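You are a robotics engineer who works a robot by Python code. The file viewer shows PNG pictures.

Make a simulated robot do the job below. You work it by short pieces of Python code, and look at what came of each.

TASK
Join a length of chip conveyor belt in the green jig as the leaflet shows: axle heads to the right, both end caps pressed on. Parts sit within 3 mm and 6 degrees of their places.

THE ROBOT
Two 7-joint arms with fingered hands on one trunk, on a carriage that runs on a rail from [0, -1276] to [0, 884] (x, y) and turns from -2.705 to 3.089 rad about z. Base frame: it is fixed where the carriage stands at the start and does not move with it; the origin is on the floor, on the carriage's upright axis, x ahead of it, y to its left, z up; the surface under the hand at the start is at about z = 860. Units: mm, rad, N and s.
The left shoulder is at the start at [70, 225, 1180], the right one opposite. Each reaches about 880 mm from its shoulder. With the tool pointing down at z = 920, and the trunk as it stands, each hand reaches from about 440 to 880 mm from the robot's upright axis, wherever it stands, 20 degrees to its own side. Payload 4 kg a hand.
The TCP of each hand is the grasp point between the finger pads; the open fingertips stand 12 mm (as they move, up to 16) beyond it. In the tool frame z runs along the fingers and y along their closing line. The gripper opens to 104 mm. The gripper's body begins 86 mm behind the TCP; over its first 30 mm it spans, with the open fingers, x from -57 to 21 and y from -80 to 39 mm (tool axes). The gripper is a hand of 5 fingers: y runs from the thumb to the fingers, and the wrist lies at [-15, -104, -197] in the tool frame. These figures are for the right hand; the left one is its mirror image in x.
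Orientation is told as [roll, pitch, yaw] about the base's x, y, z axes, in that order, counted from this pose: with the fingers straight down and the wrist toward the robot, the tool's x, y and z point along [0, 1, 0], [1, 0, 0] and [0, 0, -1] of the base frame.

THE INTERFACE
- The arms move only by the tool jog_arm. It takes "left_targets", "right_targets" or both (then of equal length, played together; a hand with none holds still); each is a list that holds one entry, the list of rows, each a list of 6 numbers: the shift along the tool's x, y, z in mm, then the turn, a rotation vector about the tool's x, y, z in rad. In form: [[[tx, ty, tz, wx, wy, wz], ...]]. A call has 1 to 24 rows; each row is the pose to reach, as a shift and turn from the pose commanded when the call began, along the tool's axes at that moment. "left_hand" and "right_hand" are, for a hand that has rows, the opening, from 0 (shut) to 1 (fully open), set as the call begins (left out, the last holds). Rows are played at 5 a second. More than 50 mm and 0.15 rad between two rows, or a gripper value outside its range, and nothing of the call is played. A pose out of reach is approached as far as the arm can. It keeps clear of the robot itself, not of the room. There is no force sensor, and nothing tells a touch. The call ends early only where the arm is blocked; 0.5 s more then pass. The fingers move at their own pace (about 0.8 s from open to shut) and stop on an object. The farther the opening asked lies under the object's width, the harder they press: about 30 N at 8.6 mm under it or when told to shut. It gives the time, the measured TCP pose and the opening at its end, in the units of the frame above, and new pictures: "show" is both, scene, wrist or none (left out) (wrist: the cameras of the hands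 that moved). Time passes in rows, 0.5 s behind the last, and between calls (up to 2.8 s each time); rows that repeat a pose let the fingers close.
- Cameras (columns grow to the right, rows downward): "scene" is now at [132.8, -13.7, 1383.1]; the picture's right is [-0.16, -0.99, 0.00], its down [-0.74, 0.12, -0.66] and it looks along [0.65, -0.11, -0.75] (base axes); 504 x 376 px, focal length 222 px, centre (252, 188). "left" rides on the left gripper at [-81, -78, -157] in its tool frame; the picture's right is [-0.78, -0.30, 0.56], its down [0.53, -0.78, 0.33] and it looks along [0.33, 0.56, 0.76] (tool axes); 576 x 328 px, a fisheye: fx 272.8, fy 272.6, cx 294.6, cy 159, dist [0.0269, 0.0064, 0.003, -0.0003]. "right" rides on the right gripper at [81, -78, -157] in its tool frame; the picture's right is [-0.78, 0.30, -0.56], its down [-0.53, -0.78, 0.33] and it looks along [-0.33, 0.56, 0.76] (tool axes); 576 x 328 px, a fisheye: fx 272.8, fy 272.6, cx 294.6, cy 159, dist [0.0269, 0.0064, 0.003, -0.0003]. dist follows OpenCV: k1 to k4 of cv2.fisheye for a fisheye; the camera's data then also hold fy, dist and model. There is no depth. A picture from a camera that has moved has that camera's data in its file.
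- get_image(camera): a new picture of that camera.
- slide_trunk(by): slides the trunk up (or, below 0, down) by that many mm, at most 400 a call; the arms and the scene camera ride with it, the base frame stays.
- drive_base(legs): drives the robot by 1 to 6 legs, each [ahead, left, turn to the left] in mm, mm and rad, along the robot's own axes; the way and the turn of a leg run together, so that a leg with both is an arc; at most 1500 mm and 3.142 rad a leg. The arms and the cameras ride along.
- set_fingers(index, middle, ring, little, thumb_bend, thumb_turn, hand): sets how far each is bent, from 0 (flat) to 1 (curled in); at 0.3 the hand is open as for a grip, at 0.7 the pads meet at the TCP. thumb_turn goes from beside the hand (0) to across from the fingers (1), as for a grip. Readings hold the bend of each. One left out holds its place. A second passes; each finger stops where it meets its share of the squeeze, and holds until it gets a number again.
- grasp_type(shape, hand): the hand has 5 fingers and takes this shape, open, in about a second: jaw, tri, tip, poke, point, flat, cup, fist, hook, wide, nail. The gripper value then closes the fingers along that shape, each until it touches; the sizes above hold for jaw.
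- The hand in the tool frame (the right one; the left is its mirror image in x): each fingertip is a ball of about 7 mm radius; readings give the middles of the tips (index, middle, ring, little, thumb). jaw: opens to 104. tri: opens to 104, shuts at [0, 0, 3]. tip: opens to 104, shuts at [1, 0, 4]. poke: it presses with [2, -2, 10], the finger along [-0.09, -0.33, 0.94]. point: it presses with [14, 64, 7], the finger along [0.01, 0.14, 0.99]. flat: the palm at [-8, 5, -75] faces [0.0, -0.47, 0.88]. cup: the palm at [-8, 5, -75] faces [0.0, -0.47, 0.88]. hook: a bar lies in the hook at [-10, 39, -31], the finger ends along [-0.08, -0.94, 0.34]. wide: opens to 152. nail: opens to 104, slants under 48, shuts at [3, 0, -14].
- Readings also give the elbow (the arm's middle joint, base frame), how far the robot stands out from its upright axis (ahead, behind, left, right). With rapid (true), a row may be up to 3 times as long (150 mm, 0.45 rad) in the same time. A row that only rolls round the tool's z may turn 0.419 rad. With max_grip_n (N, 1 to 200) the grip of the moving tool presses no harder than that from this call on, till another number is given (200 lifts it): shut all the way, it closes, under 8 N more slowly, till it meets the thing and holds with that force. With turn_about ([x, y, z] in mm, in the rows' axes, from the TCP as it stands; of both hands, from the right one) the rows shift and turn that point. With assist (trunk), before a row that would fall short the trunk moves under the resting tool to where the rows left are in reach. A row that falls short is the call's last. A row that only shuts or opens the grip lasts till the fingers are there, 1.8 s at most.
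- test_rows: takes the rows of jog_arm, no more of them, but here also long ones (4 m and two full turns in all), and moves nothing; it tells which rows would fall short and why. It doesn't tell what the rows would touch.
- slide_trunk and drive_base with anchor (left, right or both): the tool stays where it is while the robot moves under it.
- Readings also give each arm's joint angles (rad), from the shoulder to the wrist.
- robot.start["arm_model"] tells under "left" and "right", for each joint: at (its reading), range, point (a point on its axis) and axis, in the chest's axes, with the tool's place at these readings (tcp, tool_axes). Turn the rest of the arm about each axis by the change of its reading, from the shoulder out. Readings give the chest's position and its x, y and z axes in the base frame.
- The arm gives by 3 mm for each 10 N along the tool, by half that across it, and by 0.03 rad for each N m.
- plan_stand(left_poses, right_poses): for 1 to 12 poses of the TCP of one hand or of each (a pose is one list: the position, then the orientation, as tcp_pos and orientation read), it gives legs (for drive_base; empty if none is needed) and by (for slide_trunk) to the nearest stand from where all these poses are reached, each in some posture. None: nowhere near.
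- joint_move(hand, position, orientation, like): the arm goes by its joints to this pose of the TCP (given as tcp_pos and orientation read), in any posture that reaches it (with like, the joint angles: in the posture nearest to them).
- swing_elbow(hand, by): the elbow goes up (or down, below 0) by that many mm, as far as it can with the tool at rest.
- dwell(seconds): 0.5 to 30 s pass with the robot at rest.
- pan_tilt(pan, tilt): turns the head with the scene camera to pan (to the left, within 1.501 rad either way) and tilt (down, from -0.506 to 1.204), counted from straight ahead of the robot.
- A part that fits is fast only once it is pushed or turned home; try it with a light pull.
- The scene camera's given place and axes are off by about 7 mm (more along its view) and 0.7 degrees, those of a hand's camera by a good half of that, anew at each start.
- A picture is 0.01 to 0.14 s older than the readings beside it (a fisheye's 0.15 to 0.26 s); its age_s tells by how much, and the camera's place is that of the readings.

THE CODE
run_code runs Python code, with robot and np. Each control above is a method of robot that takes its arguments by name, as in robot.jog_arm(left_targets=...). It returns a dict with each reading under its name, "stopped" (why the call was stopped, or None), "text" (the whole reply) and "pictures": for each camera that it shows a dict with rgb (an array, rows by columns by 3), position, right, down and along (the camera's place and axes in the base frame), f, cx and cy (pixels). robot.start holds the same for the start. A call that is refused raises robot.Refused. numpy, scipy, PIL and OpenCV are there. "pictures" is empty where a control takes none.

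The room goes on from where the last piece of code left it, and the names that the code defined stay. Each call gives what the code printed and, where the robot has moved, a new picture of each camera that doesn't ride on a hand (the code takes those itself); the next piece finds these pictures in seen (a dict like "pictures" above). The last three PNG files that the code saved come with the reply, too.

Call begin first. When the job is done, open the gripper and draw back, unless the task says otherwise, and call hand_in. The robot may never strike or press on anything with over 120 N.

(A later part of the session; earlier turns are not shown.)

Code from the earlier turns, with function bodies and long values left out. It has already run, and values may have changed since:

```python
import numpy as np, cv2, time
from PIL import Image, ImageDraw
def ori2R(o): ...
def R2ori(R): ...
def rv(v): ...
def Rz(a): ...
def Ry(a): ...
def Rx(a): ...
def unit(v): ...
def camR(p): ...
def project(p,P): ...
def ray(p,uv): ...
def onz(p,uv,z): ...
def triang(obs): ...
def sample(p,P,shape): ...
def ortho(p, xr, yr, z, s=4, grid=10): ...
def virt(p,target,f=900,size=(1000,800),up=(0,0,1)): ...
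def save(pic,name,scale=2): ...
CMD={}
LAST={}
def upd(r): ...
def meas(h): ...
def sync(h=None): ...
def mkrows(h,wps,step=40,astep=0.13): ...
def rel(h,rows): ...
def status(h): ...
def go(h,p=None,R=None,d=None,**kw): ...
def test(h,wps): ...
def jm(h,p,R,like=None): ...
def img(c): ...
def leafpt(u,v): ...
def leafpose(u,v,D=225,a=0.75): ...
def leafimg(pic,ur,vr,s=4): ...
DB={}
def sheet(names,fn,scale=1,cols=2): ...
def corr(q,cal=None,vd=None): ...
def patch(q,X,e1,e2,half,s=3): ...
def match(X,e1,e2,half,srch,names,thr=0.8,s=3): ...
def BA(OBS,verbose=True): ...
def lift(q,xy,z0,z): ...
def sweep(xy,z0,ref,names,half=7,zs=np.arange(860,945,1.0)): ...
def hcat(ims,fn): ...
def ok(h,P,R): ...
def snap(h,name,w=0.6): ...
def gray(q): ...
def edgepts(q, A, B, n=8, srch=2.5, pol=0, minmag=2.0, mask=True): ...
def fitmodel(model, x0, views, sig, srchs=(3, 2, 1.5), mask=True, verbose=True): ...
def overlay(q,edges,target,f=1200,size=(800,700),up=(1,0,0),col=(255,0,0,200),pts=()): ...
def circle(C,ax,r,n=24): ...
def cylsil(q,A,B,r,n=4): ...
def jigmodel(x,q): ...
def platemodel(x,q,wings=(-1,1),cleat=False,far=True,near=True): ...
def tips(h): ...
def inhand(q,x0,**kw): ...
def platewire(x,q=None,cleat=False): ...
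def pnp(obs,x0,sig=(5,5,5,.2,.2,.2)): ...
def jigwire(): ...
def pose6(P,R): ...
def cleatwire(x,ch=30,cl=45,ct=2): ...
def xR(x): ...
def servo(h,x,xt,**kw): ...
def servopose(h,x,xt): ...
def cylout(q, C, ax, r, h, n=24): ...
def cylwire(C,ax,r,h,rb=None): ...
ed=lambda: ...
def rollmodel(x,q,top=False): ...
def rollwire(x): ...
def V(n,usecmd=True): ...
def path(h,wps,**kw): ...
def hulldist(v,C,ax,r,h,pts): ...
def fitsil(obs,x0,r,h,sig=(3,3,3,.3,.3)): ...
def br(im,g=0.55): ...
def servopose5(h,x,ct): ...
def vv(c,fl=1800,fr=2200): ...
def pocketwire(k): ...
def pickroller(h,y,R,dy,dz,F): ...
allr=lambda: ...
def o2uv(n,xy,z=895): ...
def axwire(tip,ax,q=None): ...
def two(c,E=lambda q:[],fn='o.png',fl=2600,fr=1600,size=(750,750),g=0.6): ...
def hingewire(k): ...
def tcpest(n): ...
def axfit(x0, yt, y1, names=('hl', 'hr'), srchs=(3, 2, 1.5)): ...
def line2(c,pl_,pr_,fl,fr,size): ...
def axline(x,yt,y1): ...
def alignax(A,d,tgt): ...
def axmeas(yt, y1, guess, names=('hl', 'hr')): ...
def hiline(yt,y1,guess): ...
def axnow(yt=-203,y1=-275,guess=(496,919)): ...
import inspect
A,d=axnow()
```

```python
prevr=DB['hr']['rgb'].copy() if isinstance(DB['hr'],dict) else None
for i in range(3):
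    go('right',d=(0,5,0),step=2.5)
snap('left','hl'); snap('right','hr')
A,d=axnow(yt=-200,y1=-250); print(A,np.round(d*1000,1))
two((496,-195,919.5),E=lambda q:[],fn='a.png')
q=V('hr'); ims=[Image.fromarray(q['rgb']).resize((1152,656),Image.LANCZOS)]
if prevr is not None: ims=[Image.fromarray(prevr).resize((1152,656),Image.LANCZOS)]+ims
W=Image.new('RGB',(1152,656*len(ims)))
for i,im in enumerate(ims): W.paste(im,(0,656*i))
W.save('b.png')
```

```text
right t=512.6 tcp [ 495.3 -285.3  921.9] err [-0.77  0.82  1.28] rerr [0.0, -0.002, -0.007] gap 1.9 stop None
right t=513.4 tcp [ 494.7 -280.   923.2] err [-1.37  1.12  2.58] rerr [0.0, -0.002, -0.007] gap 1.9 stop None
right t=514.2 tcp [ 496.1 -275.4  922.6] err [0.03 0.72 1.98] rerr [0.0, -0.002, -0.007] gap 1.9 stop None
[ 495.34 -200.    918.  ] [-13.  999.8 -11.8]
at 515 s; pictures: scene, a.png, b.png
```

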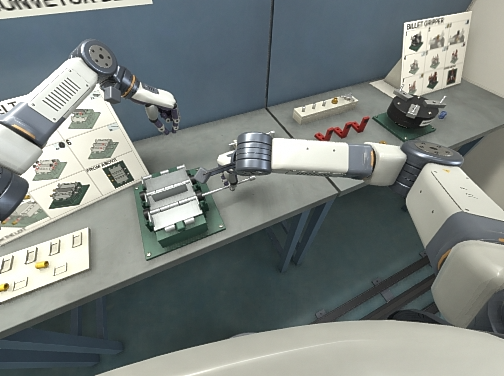

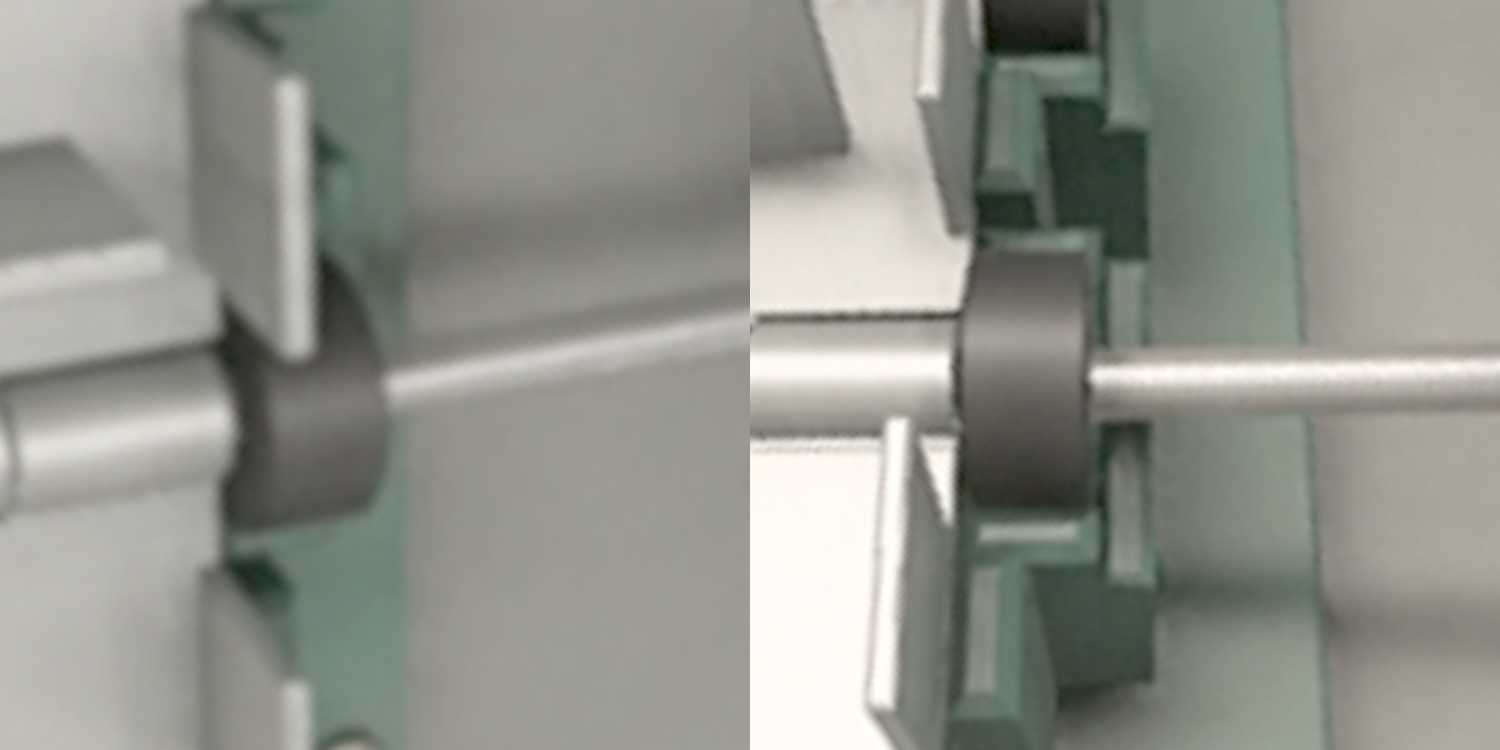

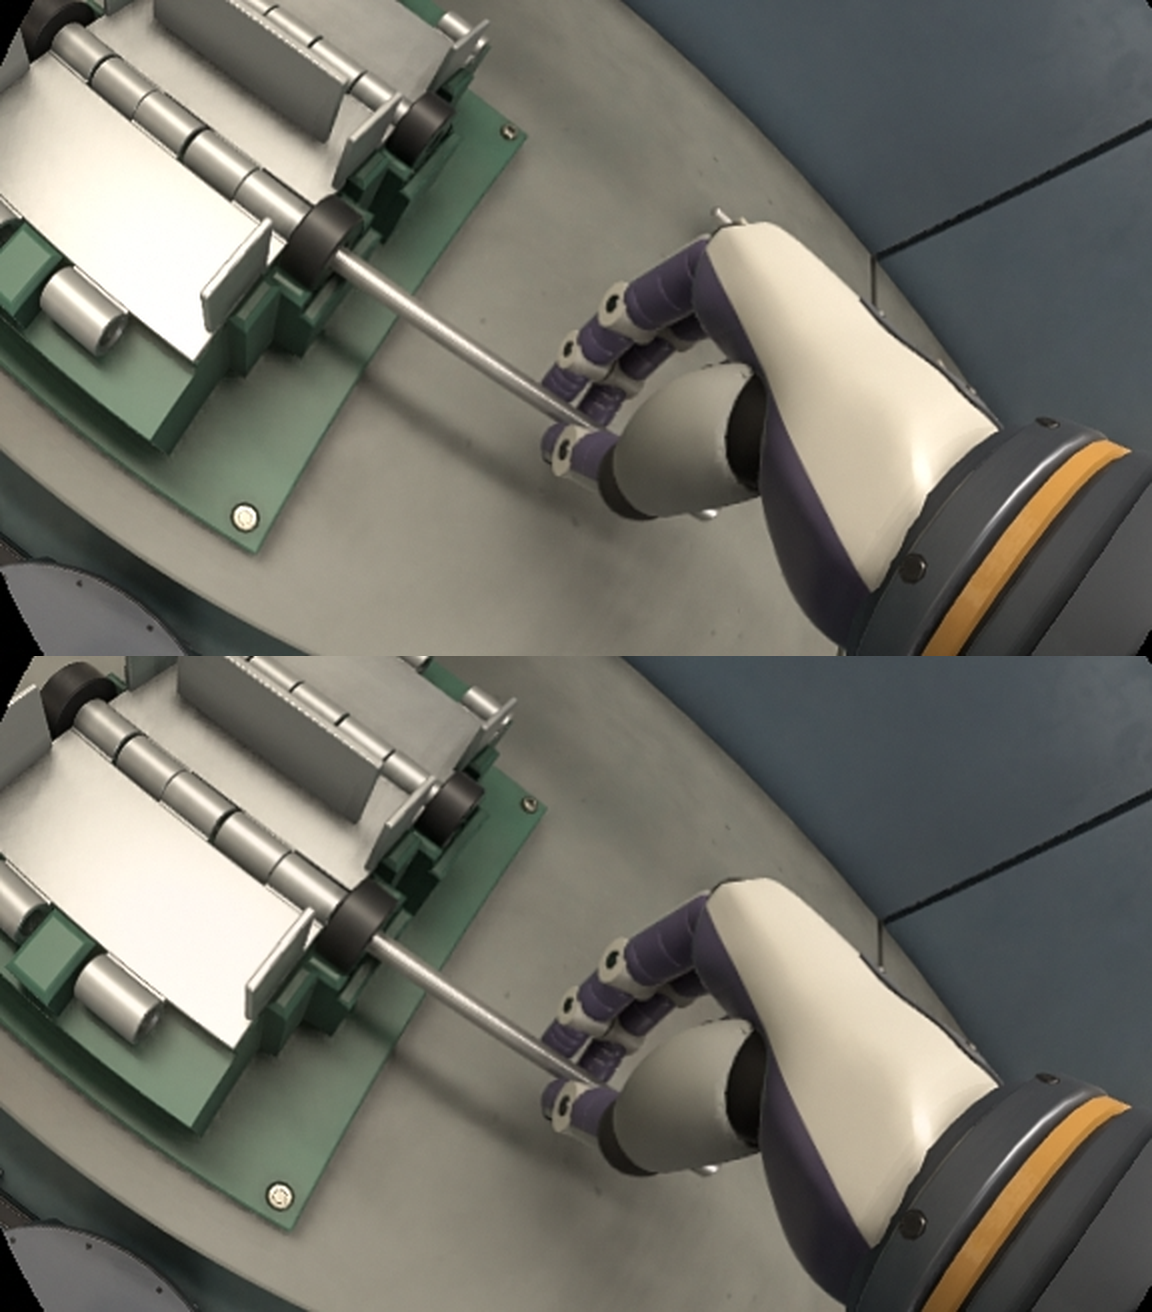

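```python
q=V('hl')
im=ortho(q,(450,540),(-380,-160),919.5,s=5,grid=10); br(im).save('a.png')
save(q,'b.png',2)
```

```text
at 515 s; pictures: a.png, b.png
```

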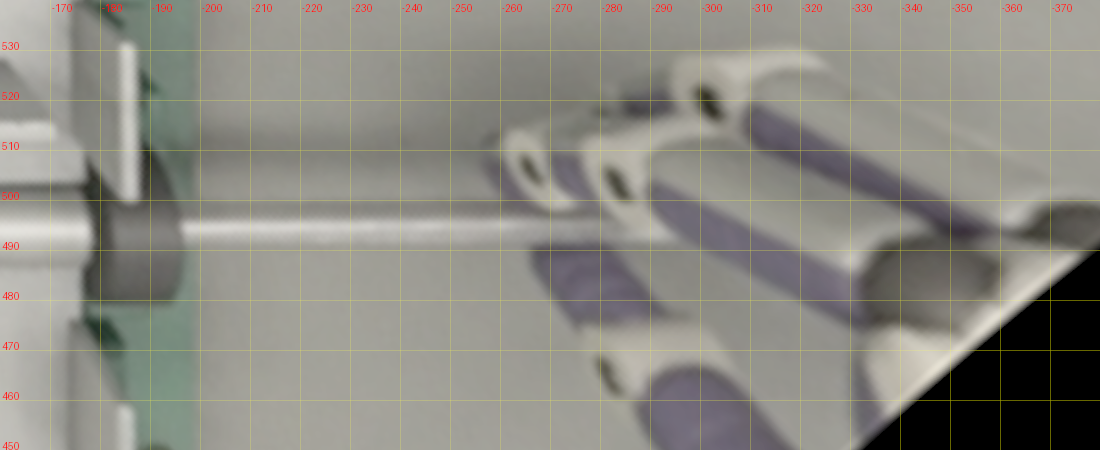

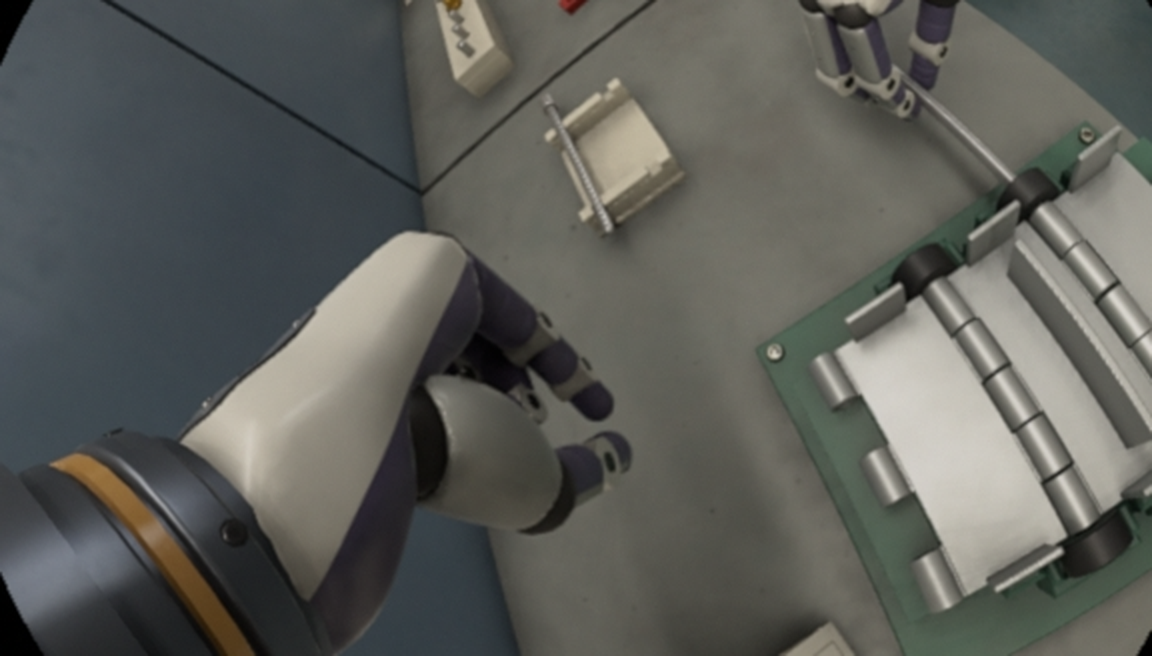

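```python
for i in range(7):
    go('right',d=(0,8,0),step=4)
    p,_=meas('right'); e=p-CMD['right'][0]
    if e[1]<-1.0: print('resistance'); break
snap('left','hl'); snap('right','hr')
two((496,-195,919.5),E=lambda q:[],fn='a.png')
save(V('hr'),'b.png',2)
s=img('scene'); Image.fromarray(s['rgb'][120:260,120:320]).resize((1200,840),Image.LANCZOS).save('c.png')
```

```text
right t=516.3 tcp [ 495.3 -266.6  921.7] err [-0.77  1.52  1.08] rerr [0.0, -0.001, -0.005] gap 1.7 stop None
right t=517.2 tcp [ 495.2 -260.3  922. ] err [-0.87 -0.18  1.38] rerr [0.0, -0.001, -0.005] gap 1.7 stop None
right t=518.0 tcp [ 495.7 -252.2  922.9] err [-0.37 -0.08  2.28] rerr [0.0, -0.001, -0.005] gap 2.0 stop None
right t=519.1 tcp [ 494.9 -242.9  922.2] err [-1.17  1.22  1.58] rerr [0.0, -0.001, -0.005] gap 2.0 stop None
right t=519.7 tcp [ 495.6 -236.1  921.7] err [-0.47  0.02  1.08] rerr [0.0, -0.001, -0.005] gap 2.0 stop None
right t=520.6 tcp [ 495.6 -227.2  922.5] err [-0.47  0.92  1.88] rerr [0.0, -0.001, -0.005] gap 2.0 stop None
right t=521.4 tcp [ 495.3 -218.7  921.5] err [-0.77  1.42  0.88] rerr [0.0, -0.001, -0.005] gap 2.0 stop None
at 523 s; pictures: scene, a.png, b.png, c.png
```

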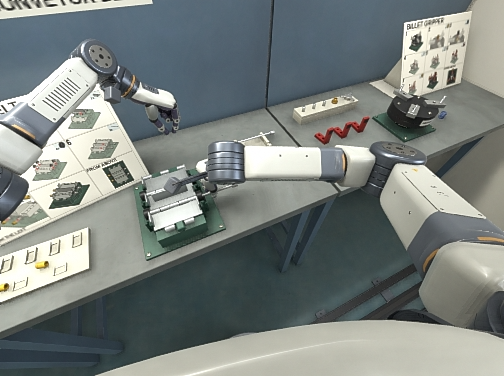

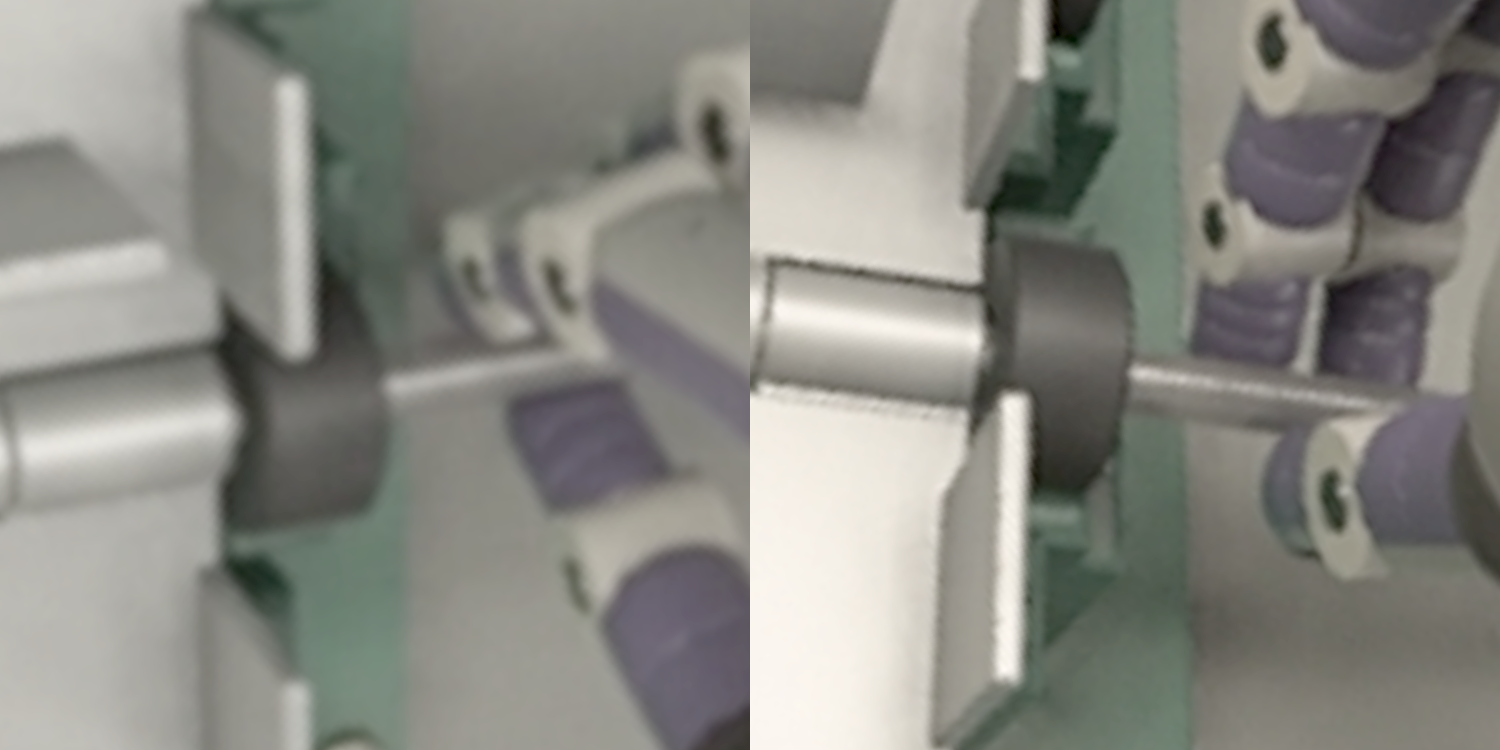

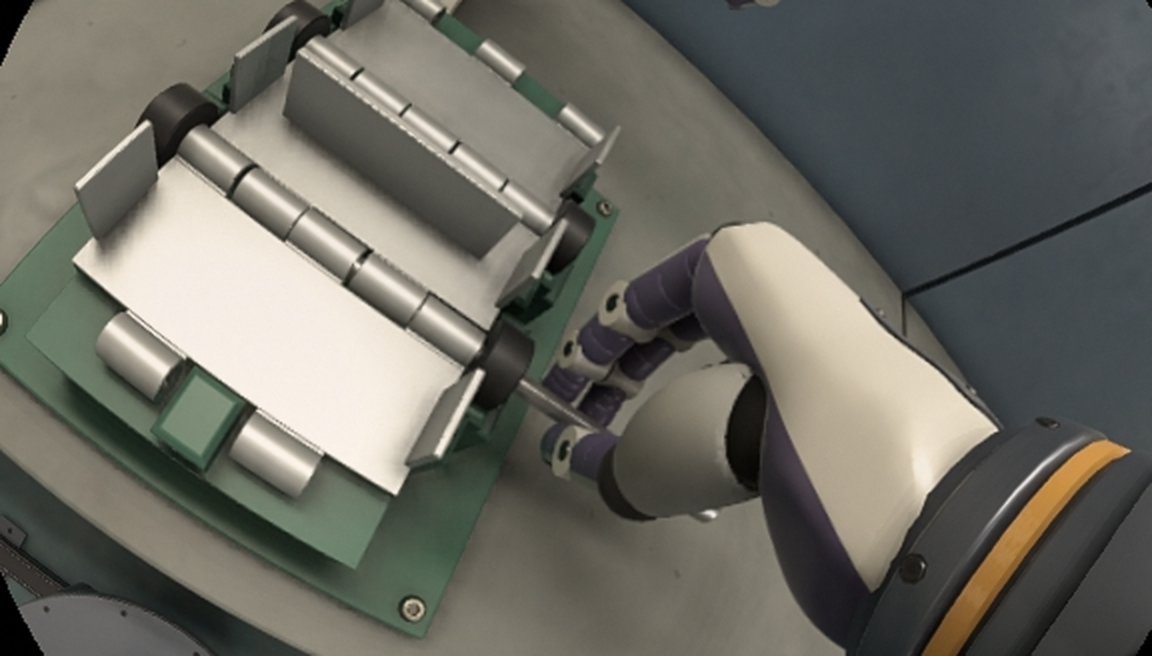

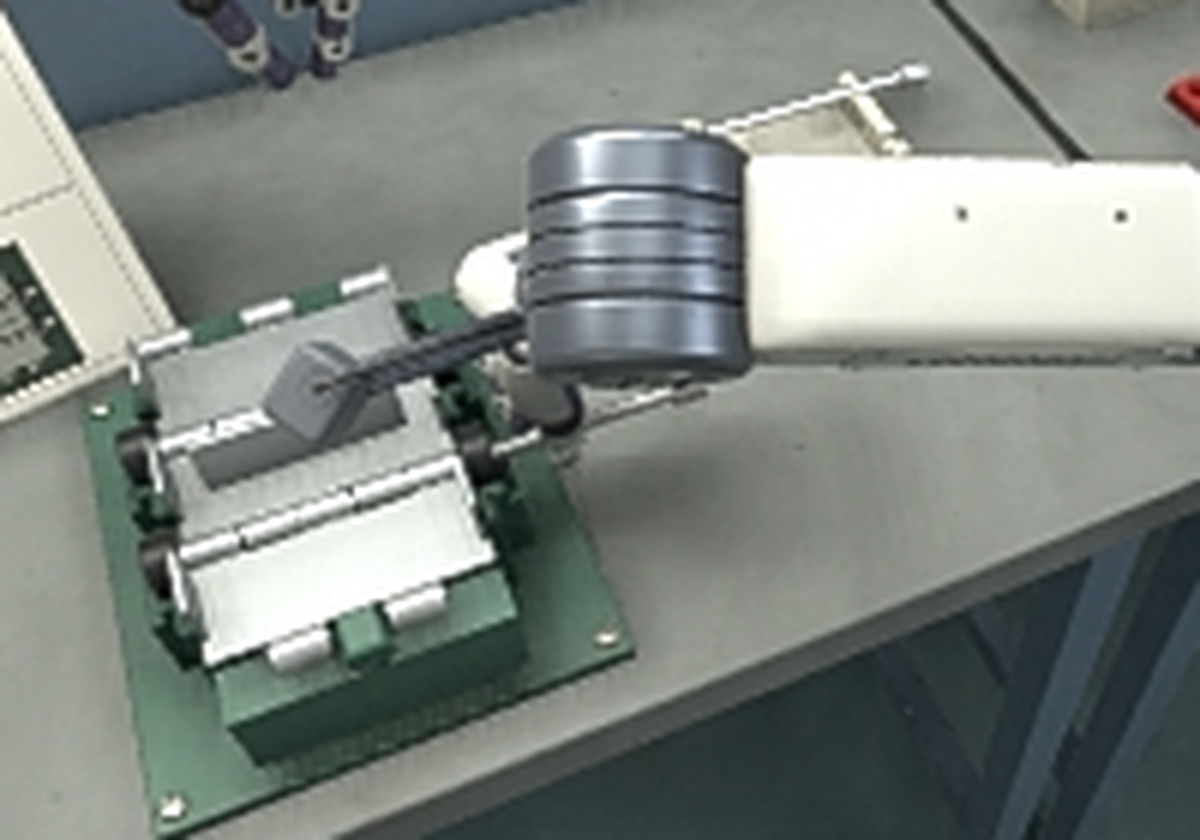

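```python
go('right',d=(0,0,0),grip=0.3); 
upd(robot.dwell(seconds=0.5))
print(np.round(tips('right'),1))
go('right',d=(0,-105,0),step=20)
snap('left','hl'); snap('right','hr')
two((496,-230,919.5),E=lambda q:[],fn='a.png',fl=1200,fr=1000)
save(V('hr'),'b.png',2)
q=V('hl'); br(ortho(q,(450,540),(-340,-160),919.5,s=5,grid=10)).save('c.png')
```

```text
right t=523.9 tcp [ 495.2 -218.8  921.8] err [-0.87  1.32  1.18] rerr [0.0, -0.001, -0.005] gap 31.0 stop None
[[ 518.4 -209.8  918.3]
 [ 519.  -225.6  918.3]
 [ 489.2 -245.   976.9]
 [ 488.8 -256.2  983.7]
 [ 471.3 -220.   918.5]]
right t=526.1 tcp [ 495.7 -324.1  922.1] err [-0.37  1.02  1.48] rerr [0.001, -0.0, -0.005] gap 31.0 stop None
at 527 s; pictures: scene, a.png, b.png, c.png
```

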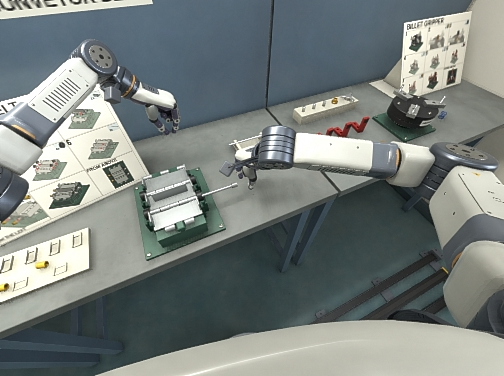

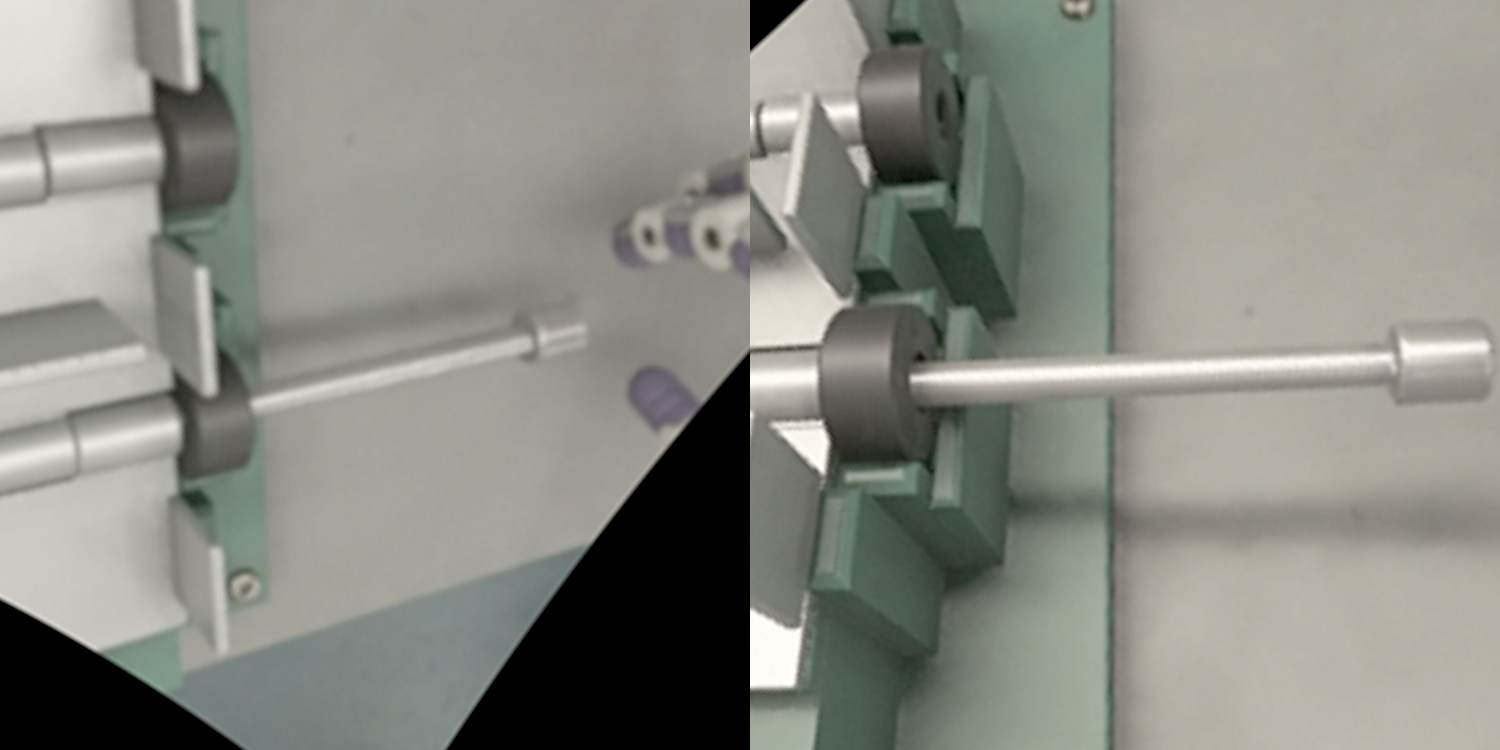

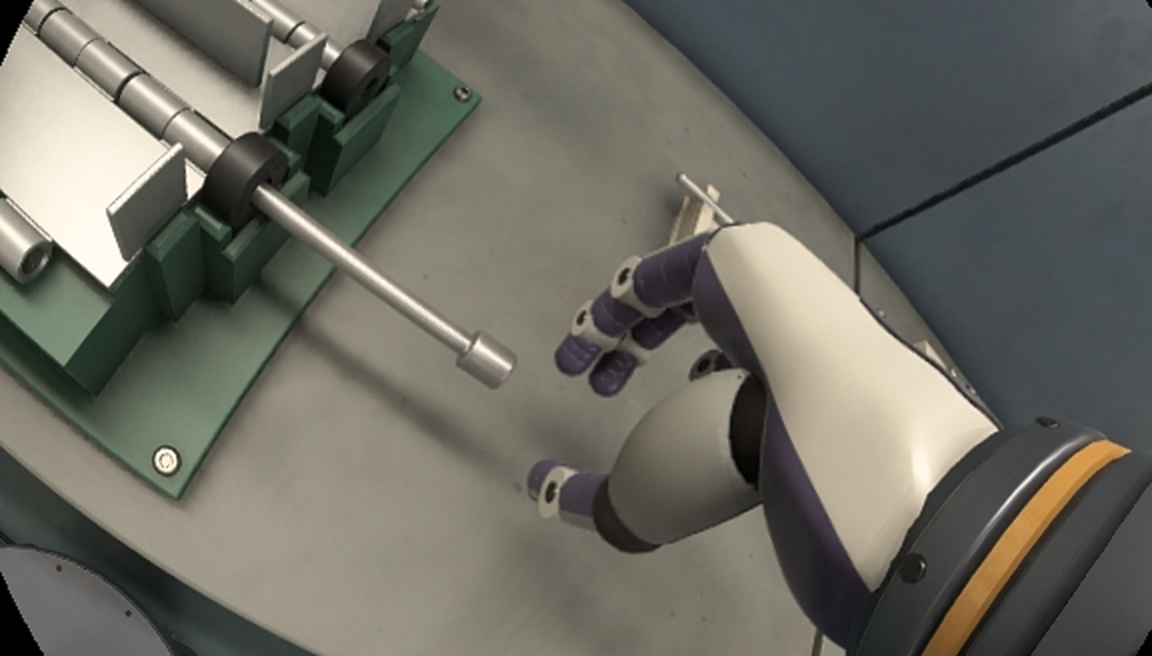

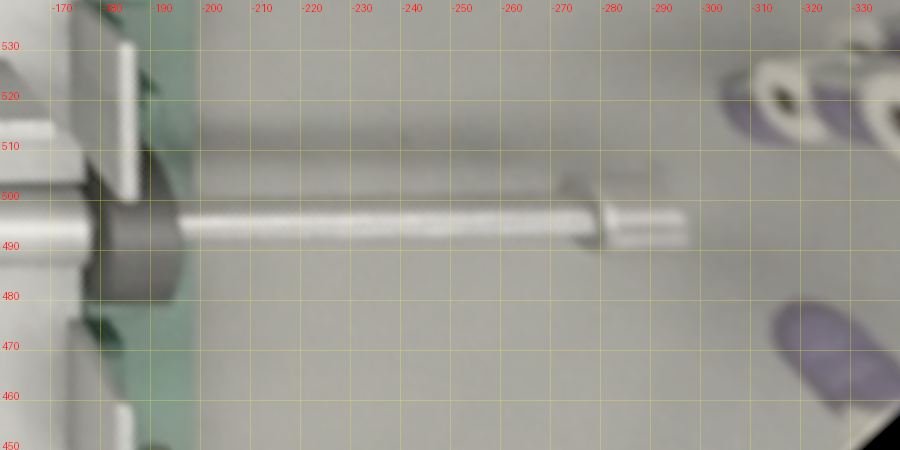

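```python
A,d=axnow(yt=-203,y1=-265); print(A,np.round(d*1000,1), A+d*(-292+203))
go('right',d=(0,0,0),grip=0.0); upd(robot.dwell(seconds=0.5))
print(np.round(tips('right'),1)); print(np.round(tips('right')-meas('right')[0],1))
print(LAST['text'])
```

```text
[ 496.41 -203.    917.91] [  -3.1 1000.     4.9] [ 496.68 -292.    917.47]
right t=529.1 tcp [ 495.6 -324.3  922. ] err [-0.47  0.82  1.38] rerr [0.001, 0.001, -0.006] gap 0.2 stop None
[[ 498.2 -314.4  918.5]
 [ 500.8 -332.7  919.5]
 [ 489.6 -348.6  983.5]
 [ 489.4 -360.6  989.1]
 [ 492.7 -324.8  920. ]]
[[  2.6  10.   -3.5]
 [  5.2  -8.3  -2.5]
 [ -6.  -24.2  61.5]
 [ -6.2 -36.2  67.1]
 [ -2.9  -0.4  -2. ]]
clock: 529.6
left_tcp_pos: [697.6, -170.2, 1001.0]
left_orientation: [0.002, 0.004, -1.572]
left_finger_gap: 5.3
left_shape: tip
left_bend: [0.67, 0.93, 0.95, 0.96, 0.67, 1.0]
left_fingertips: [[-0.8, 10.6, 4.7], [8.1, -4.5, -47.0], [24.9, -6.9, -55.4], [35.9, -7.0, -61.7], [-0.2, -10.6, 2.8]]
left_joint angles: [1.393, 0.393, -1.171, 0.908, 1.73, -1.307, -0.906]
left_elbow: [459.2, 123.2, 1155.7]
right_tcp_pos: [495.6, -324.4, 922.0]
right_orientation: [0.003, 0.0, 0.05]
right_finger_gap: 0.2
right_shape: tri
right_bend: [0.7, 0.71, 0.99, 1.0, 0.7, 1.0]
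right_fingertips: [[9.8, 3.1, 3.5], [-8.6, 4.8, 2.5], [-23.7, -7.2, -61.6], [-35.6, -8.0, -67.2], [-0.3, -2.9, 2.0]]
right_joint angles: [1.182, 0.709, -1.391, 2.016, 0.721, -1.274, 1.051]
right_elbow: [211.3, -607.8, 1106.9]
trunk travel left (down, up): [-701.0, 239.0]
robot x, y, heading: [-0.8, -114.8, -0.244]
stands out: [757.0, 414.0, 1213.0, 1372.0]
chest position: [0.2, -113.9, 1207.3]
chest axes: [[0.9711, -0.2389, 0.0], [0.2389, 0.9711, 0.0], [0.0, 0.0, 1.0]]
head pan, tilt: [-0.202, 0.901]
at 530 s; pictures: scene
```

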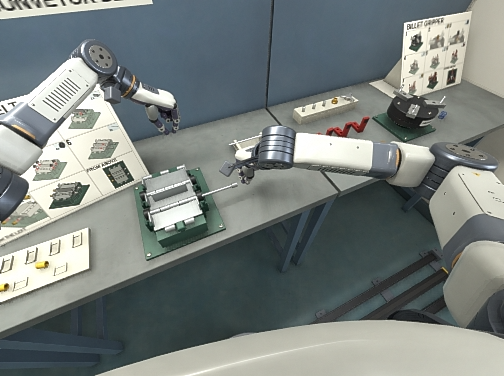

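```python
go('right',d=(-1.8,10,0),step=10)
def pushy(h,dy,st=6,lim=1.6,base=0.8,rs=3):
    s=np.sign(dy); n=int(np.ceil(abs(dy)/st)); 
    for i in range(n):
        go(h,d=(0,dy/n,0),step=rs)
        e=meas(h)[0]-CMD[h][0]
        if -s*(e[1]-base)>lim:
            print('resistance',e); return False
    return True
pushy('right',48)
snap('left','hl'); snap('right','hr')
save(V('hr'),'b.png',2)
q=V('hl'); br(ortho(q,(450,540),(-300,-120),919.5,s=5,grid=10)).save('c.png')
```

```text
right t=530.5 tcp [ 494.  -314.   921.6] err [-0.27  1.12  0.98] rerr [0.001, 0.001, -0.006] gap 0.2 stop None
right t=531.3 tcp [ 494.7 -307.7  922.8] err [0.43 1.42 2.18] rerr [0.001, 0.001, -0.006] gap 0.2 stop None
right t=531.9 tcp [ 493.3 -302.7  923.1] err [-0.97  0.42  2.48] rerr [0.001, 0.001, -0.006] gap 0.2 stop None
right t=532.7 tcp [ 493.  -296.3  923. ] err [-1.27  0.82  2.38] rerr [0.001, 0.001, -0.006] gap 0.2 stop None
right t=533.5 tcp [ 494.5 -289.9  922.8] err [0.23 1.22 2.18] rerr [0.0, -0.0, -0.006] gap 0.2 stop None
right t=534.2 tcp [ 494.9 -284.5  923.5] err [0.63 0.62 2.88] rerr [-0.002, 0.002, -0.008] gap 0.2 stop None
right t=534.9 tcp [ 492.4 -279.6  923.6] err [-1.87 -0.48  2.98] rerr [-0.002, -0.0, -0.008] gap 0.2 stop None
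right t=535.6 tcp [ 495.  -273.9  922.5] err [ 0.73 -0.78  1.88] rerr [-0.002, -0.0, -0.008] gap 0.2 stop None
right t=536.3 tcp [ 492.7 -266.5  923.3] err [-1.57  0.62  2.68] rerr [0.001, -0.001, -0.005] gap 0.2 stop None
at 538 s; pictures: scene, b.png, c.png
```

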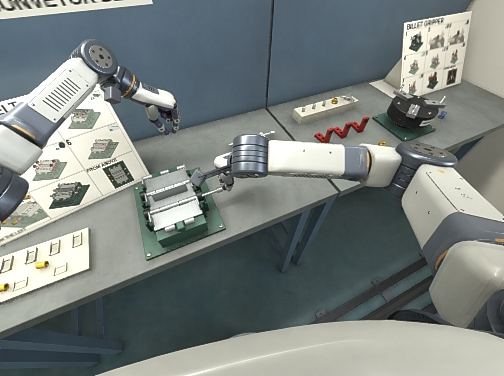

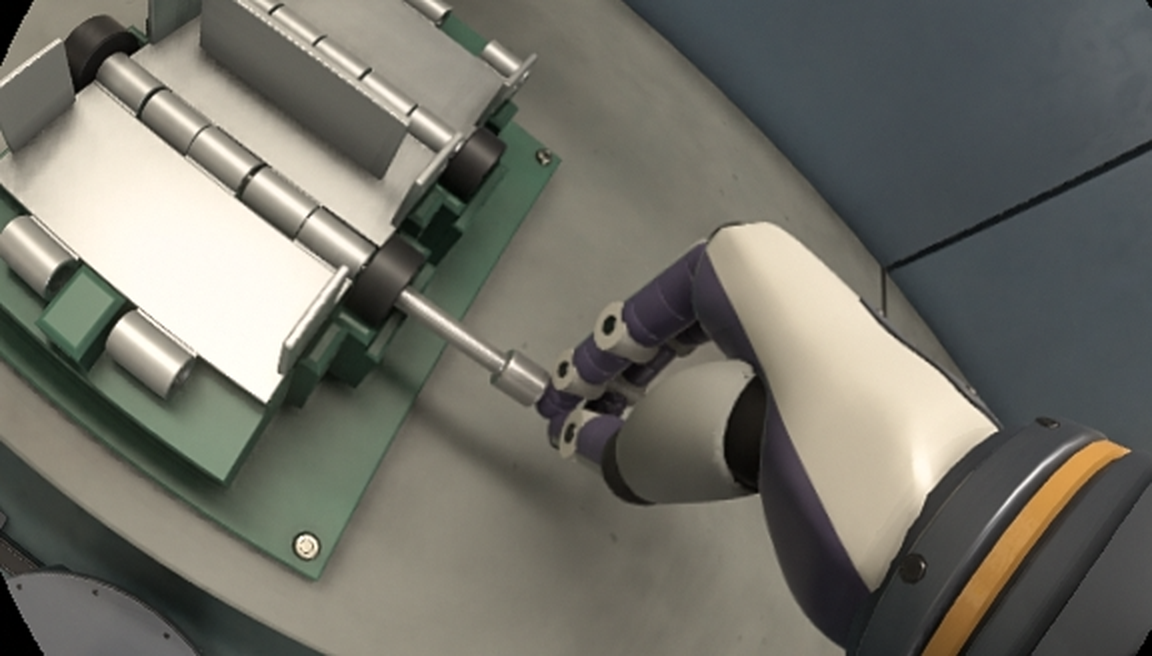

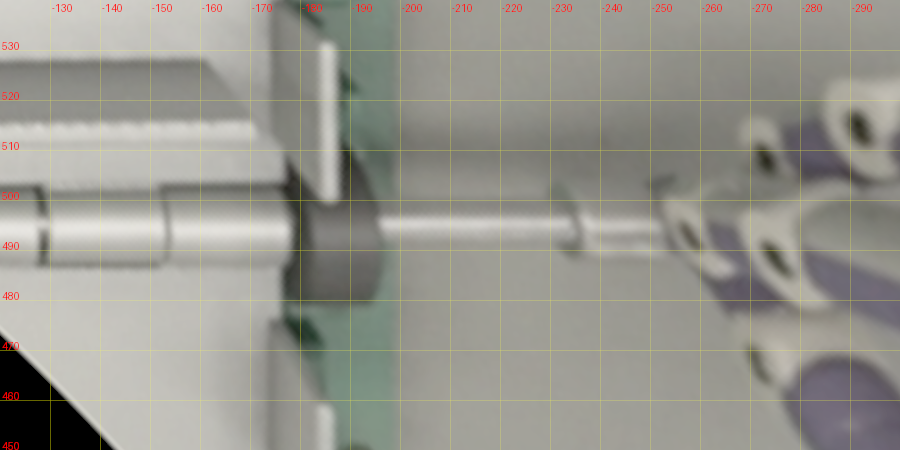

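```python
pushy('right',24,st=4,rs=2,lim=2.0)
snap('left','hl'); snap('right','hr')
save(V('hr'),'b.png',2)
q=V('hl'); br(ortho(q,(450,540),(-300,-120),919.5,s=5,grid=10)).save('c.png')
```

```text
right t=538.3 tcp [ 493.3 -262.7  922.8] err [-0.97  0.42  2.18] rerr [0.0, -0.0, -0.007] gap 0.2 stop None
right t=539.0 tcp [ 492.7 -258.8  921.7] err [-1.57  0.32  1.08] rerr [-0.001, 0.001, -0.005] gap 0.2 stop None
right t=539.6 tcp [ 494.4 -256.3  922.9] err [ 0.13 -1.18  2.28] rerr [-0.001, 0.001, -0.005] gap 0.2 stop None
right t=540.3 tcp [ 493.1 -250.9  923.1] err [-1.17  0.22  2.48] rerr [0.0, -0.002, -0.008] gap 0.2 stop None
right t=541.0 tcp [ 493.3 -246.1  922.3] err [-0.97  1.02  1.68] rerr [0.0, -0.002, -0.008] gap 0.2 stop None
right t=541.7 tcp [ 493.5 -242.3  923. ] err [-0.77  0.82  2.38] rerr [-0.001, -0.0, -0.005] gap 0.2 stop None
at 543 s; pictures: scene, b.png, c.png
```

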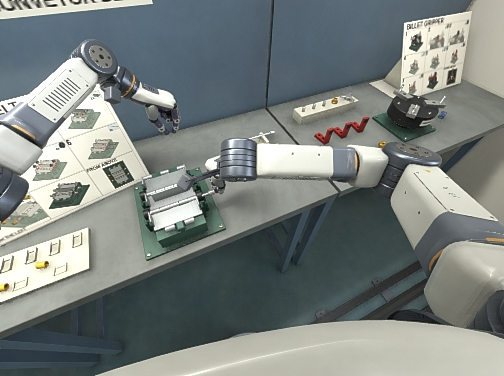

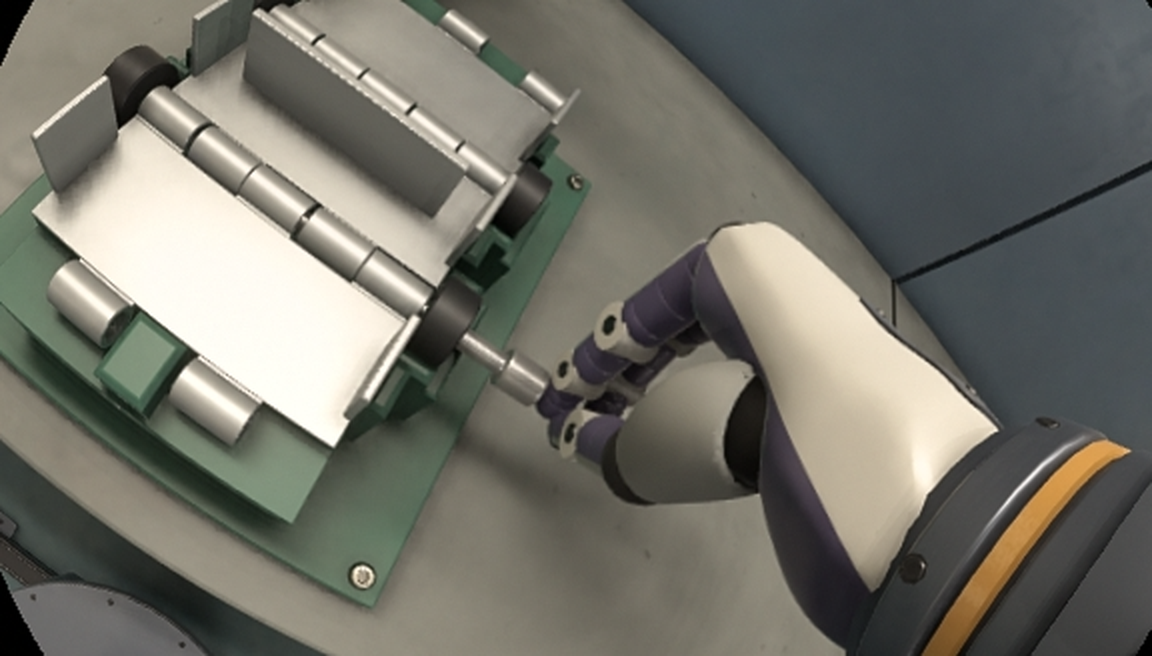

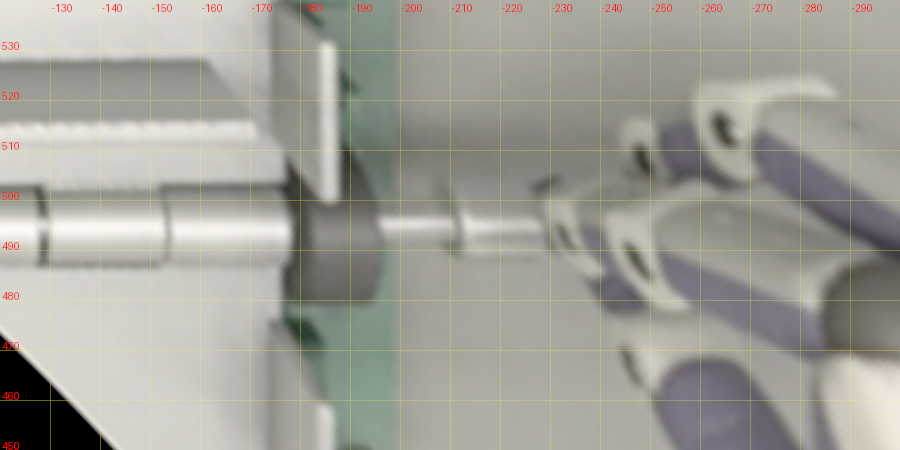

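```python
pushy('right',18,st=3,rs=1.5,lim=2.3)
snap('left','hl'); snap('right','hr')
save(V('hr'),'b.png',2)
two((496,-197,919.5),E=lambda q:[],fn='a.png')
```

```text
right t=543.5 tcp [ 492.9 -238.9  922.7] err [-1.37  1.22  2.08] rerr [-0.001, 0.001, -0.006] gap 0.2 stop None
right t=544.4 tcp [ 493.8 -236.6  921.8] err [-0.47  0.52  1.18] rerr [-0.001, 0.001, -0.006] gap 0.2 stop None
right t=545.1 tcp [ 494.3 -233.   924. ] err [0.03 1.12 3.38] rerr [0.0, -0.001, -0.004] gap 0.2 stop None
right t=545.8 tcp [ 492.8 -230.1  924.3] err [-1.47  1.02  3.68] rerr [0.0, -0.001, -0.004] gap 0.2 stop None
right t=546.5 tcp [ 493.1 -227.1  922.5] err [-1.17  1.02  1.88] rerr [0.0, -0.001, -0.006] gap 0.2 stop None
right t=547.4 tcp [ 494.4 -222.8  924.1] err [0.13 2.32 3.48] rerr [0.0, -0.002, -0.004] gap 0.2 stop None
at 549 s; pictures: scene, b.png, a.png
```

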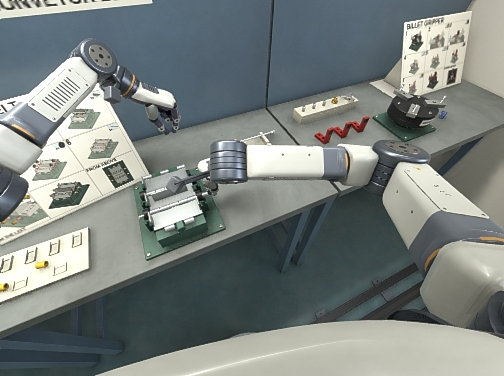

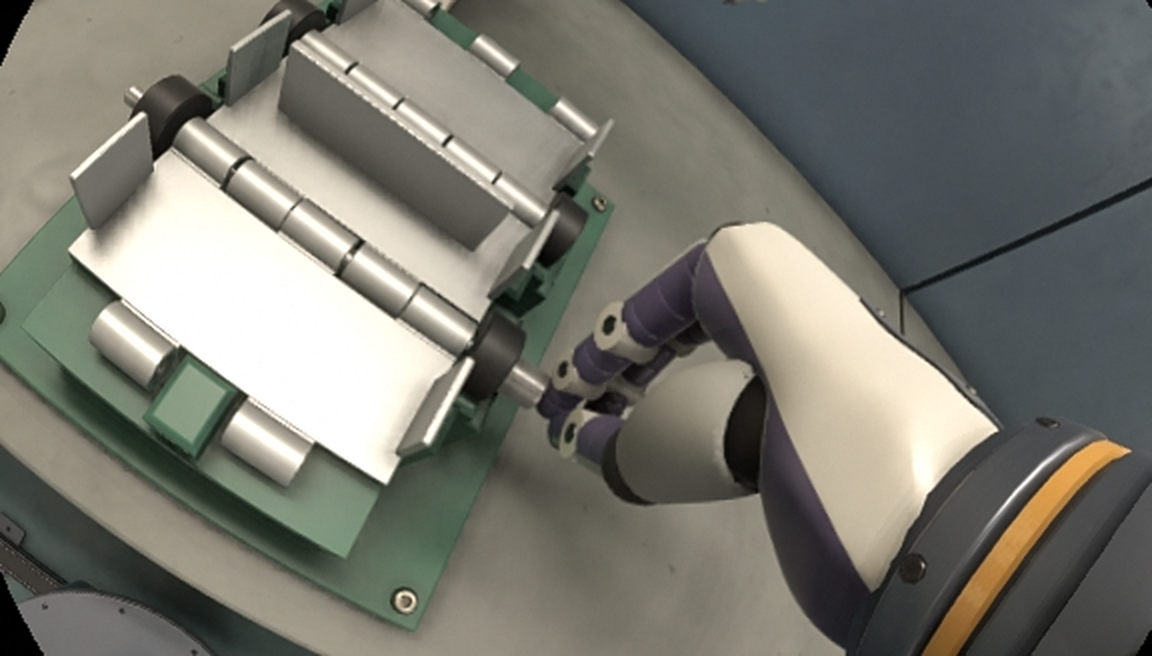

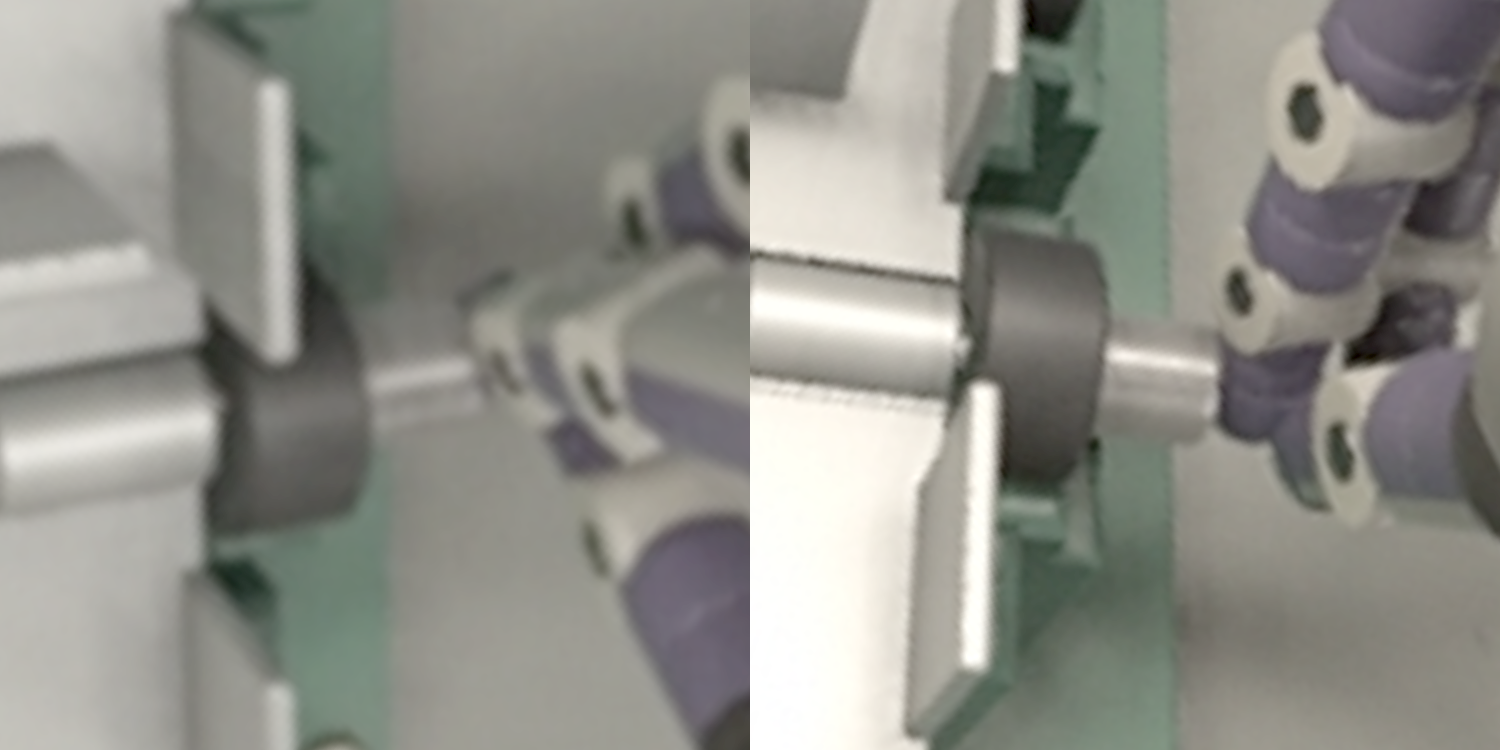

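```python
go('right',d=(0,1.0,0),step=1)
go('right',d=(0,-30,0),step=15)
go('right',(496,-290,935),step=20)
snap('left','hl'); snap('right','hr')
two((496,-197,919.5),E=lambda q:[],fn='a.png')
save(V('hr'),'b.png',2)
```

```text
right t=548.9 tcp [ 494.5 -222.9  924.1] err [0.23 1.22 3.48] rerr [-0.001, -0.003, -0.007] gap 0.2 stop None
right t=549.8 tcp [ 494.7 -253.1  922.7] err [0.43 1.02 2.08] rerr [-0.001, -0.001, -0.007] gap 0.2 stop None
right t=550.7 tcp [ 496.1 -289.6  937.1] err [0.1 0.4 2.1] rerr [-0.001, -0.001, -0.007] gap 0.2 stop None
at 552 s; pictures: scene, a.png, b.png
```

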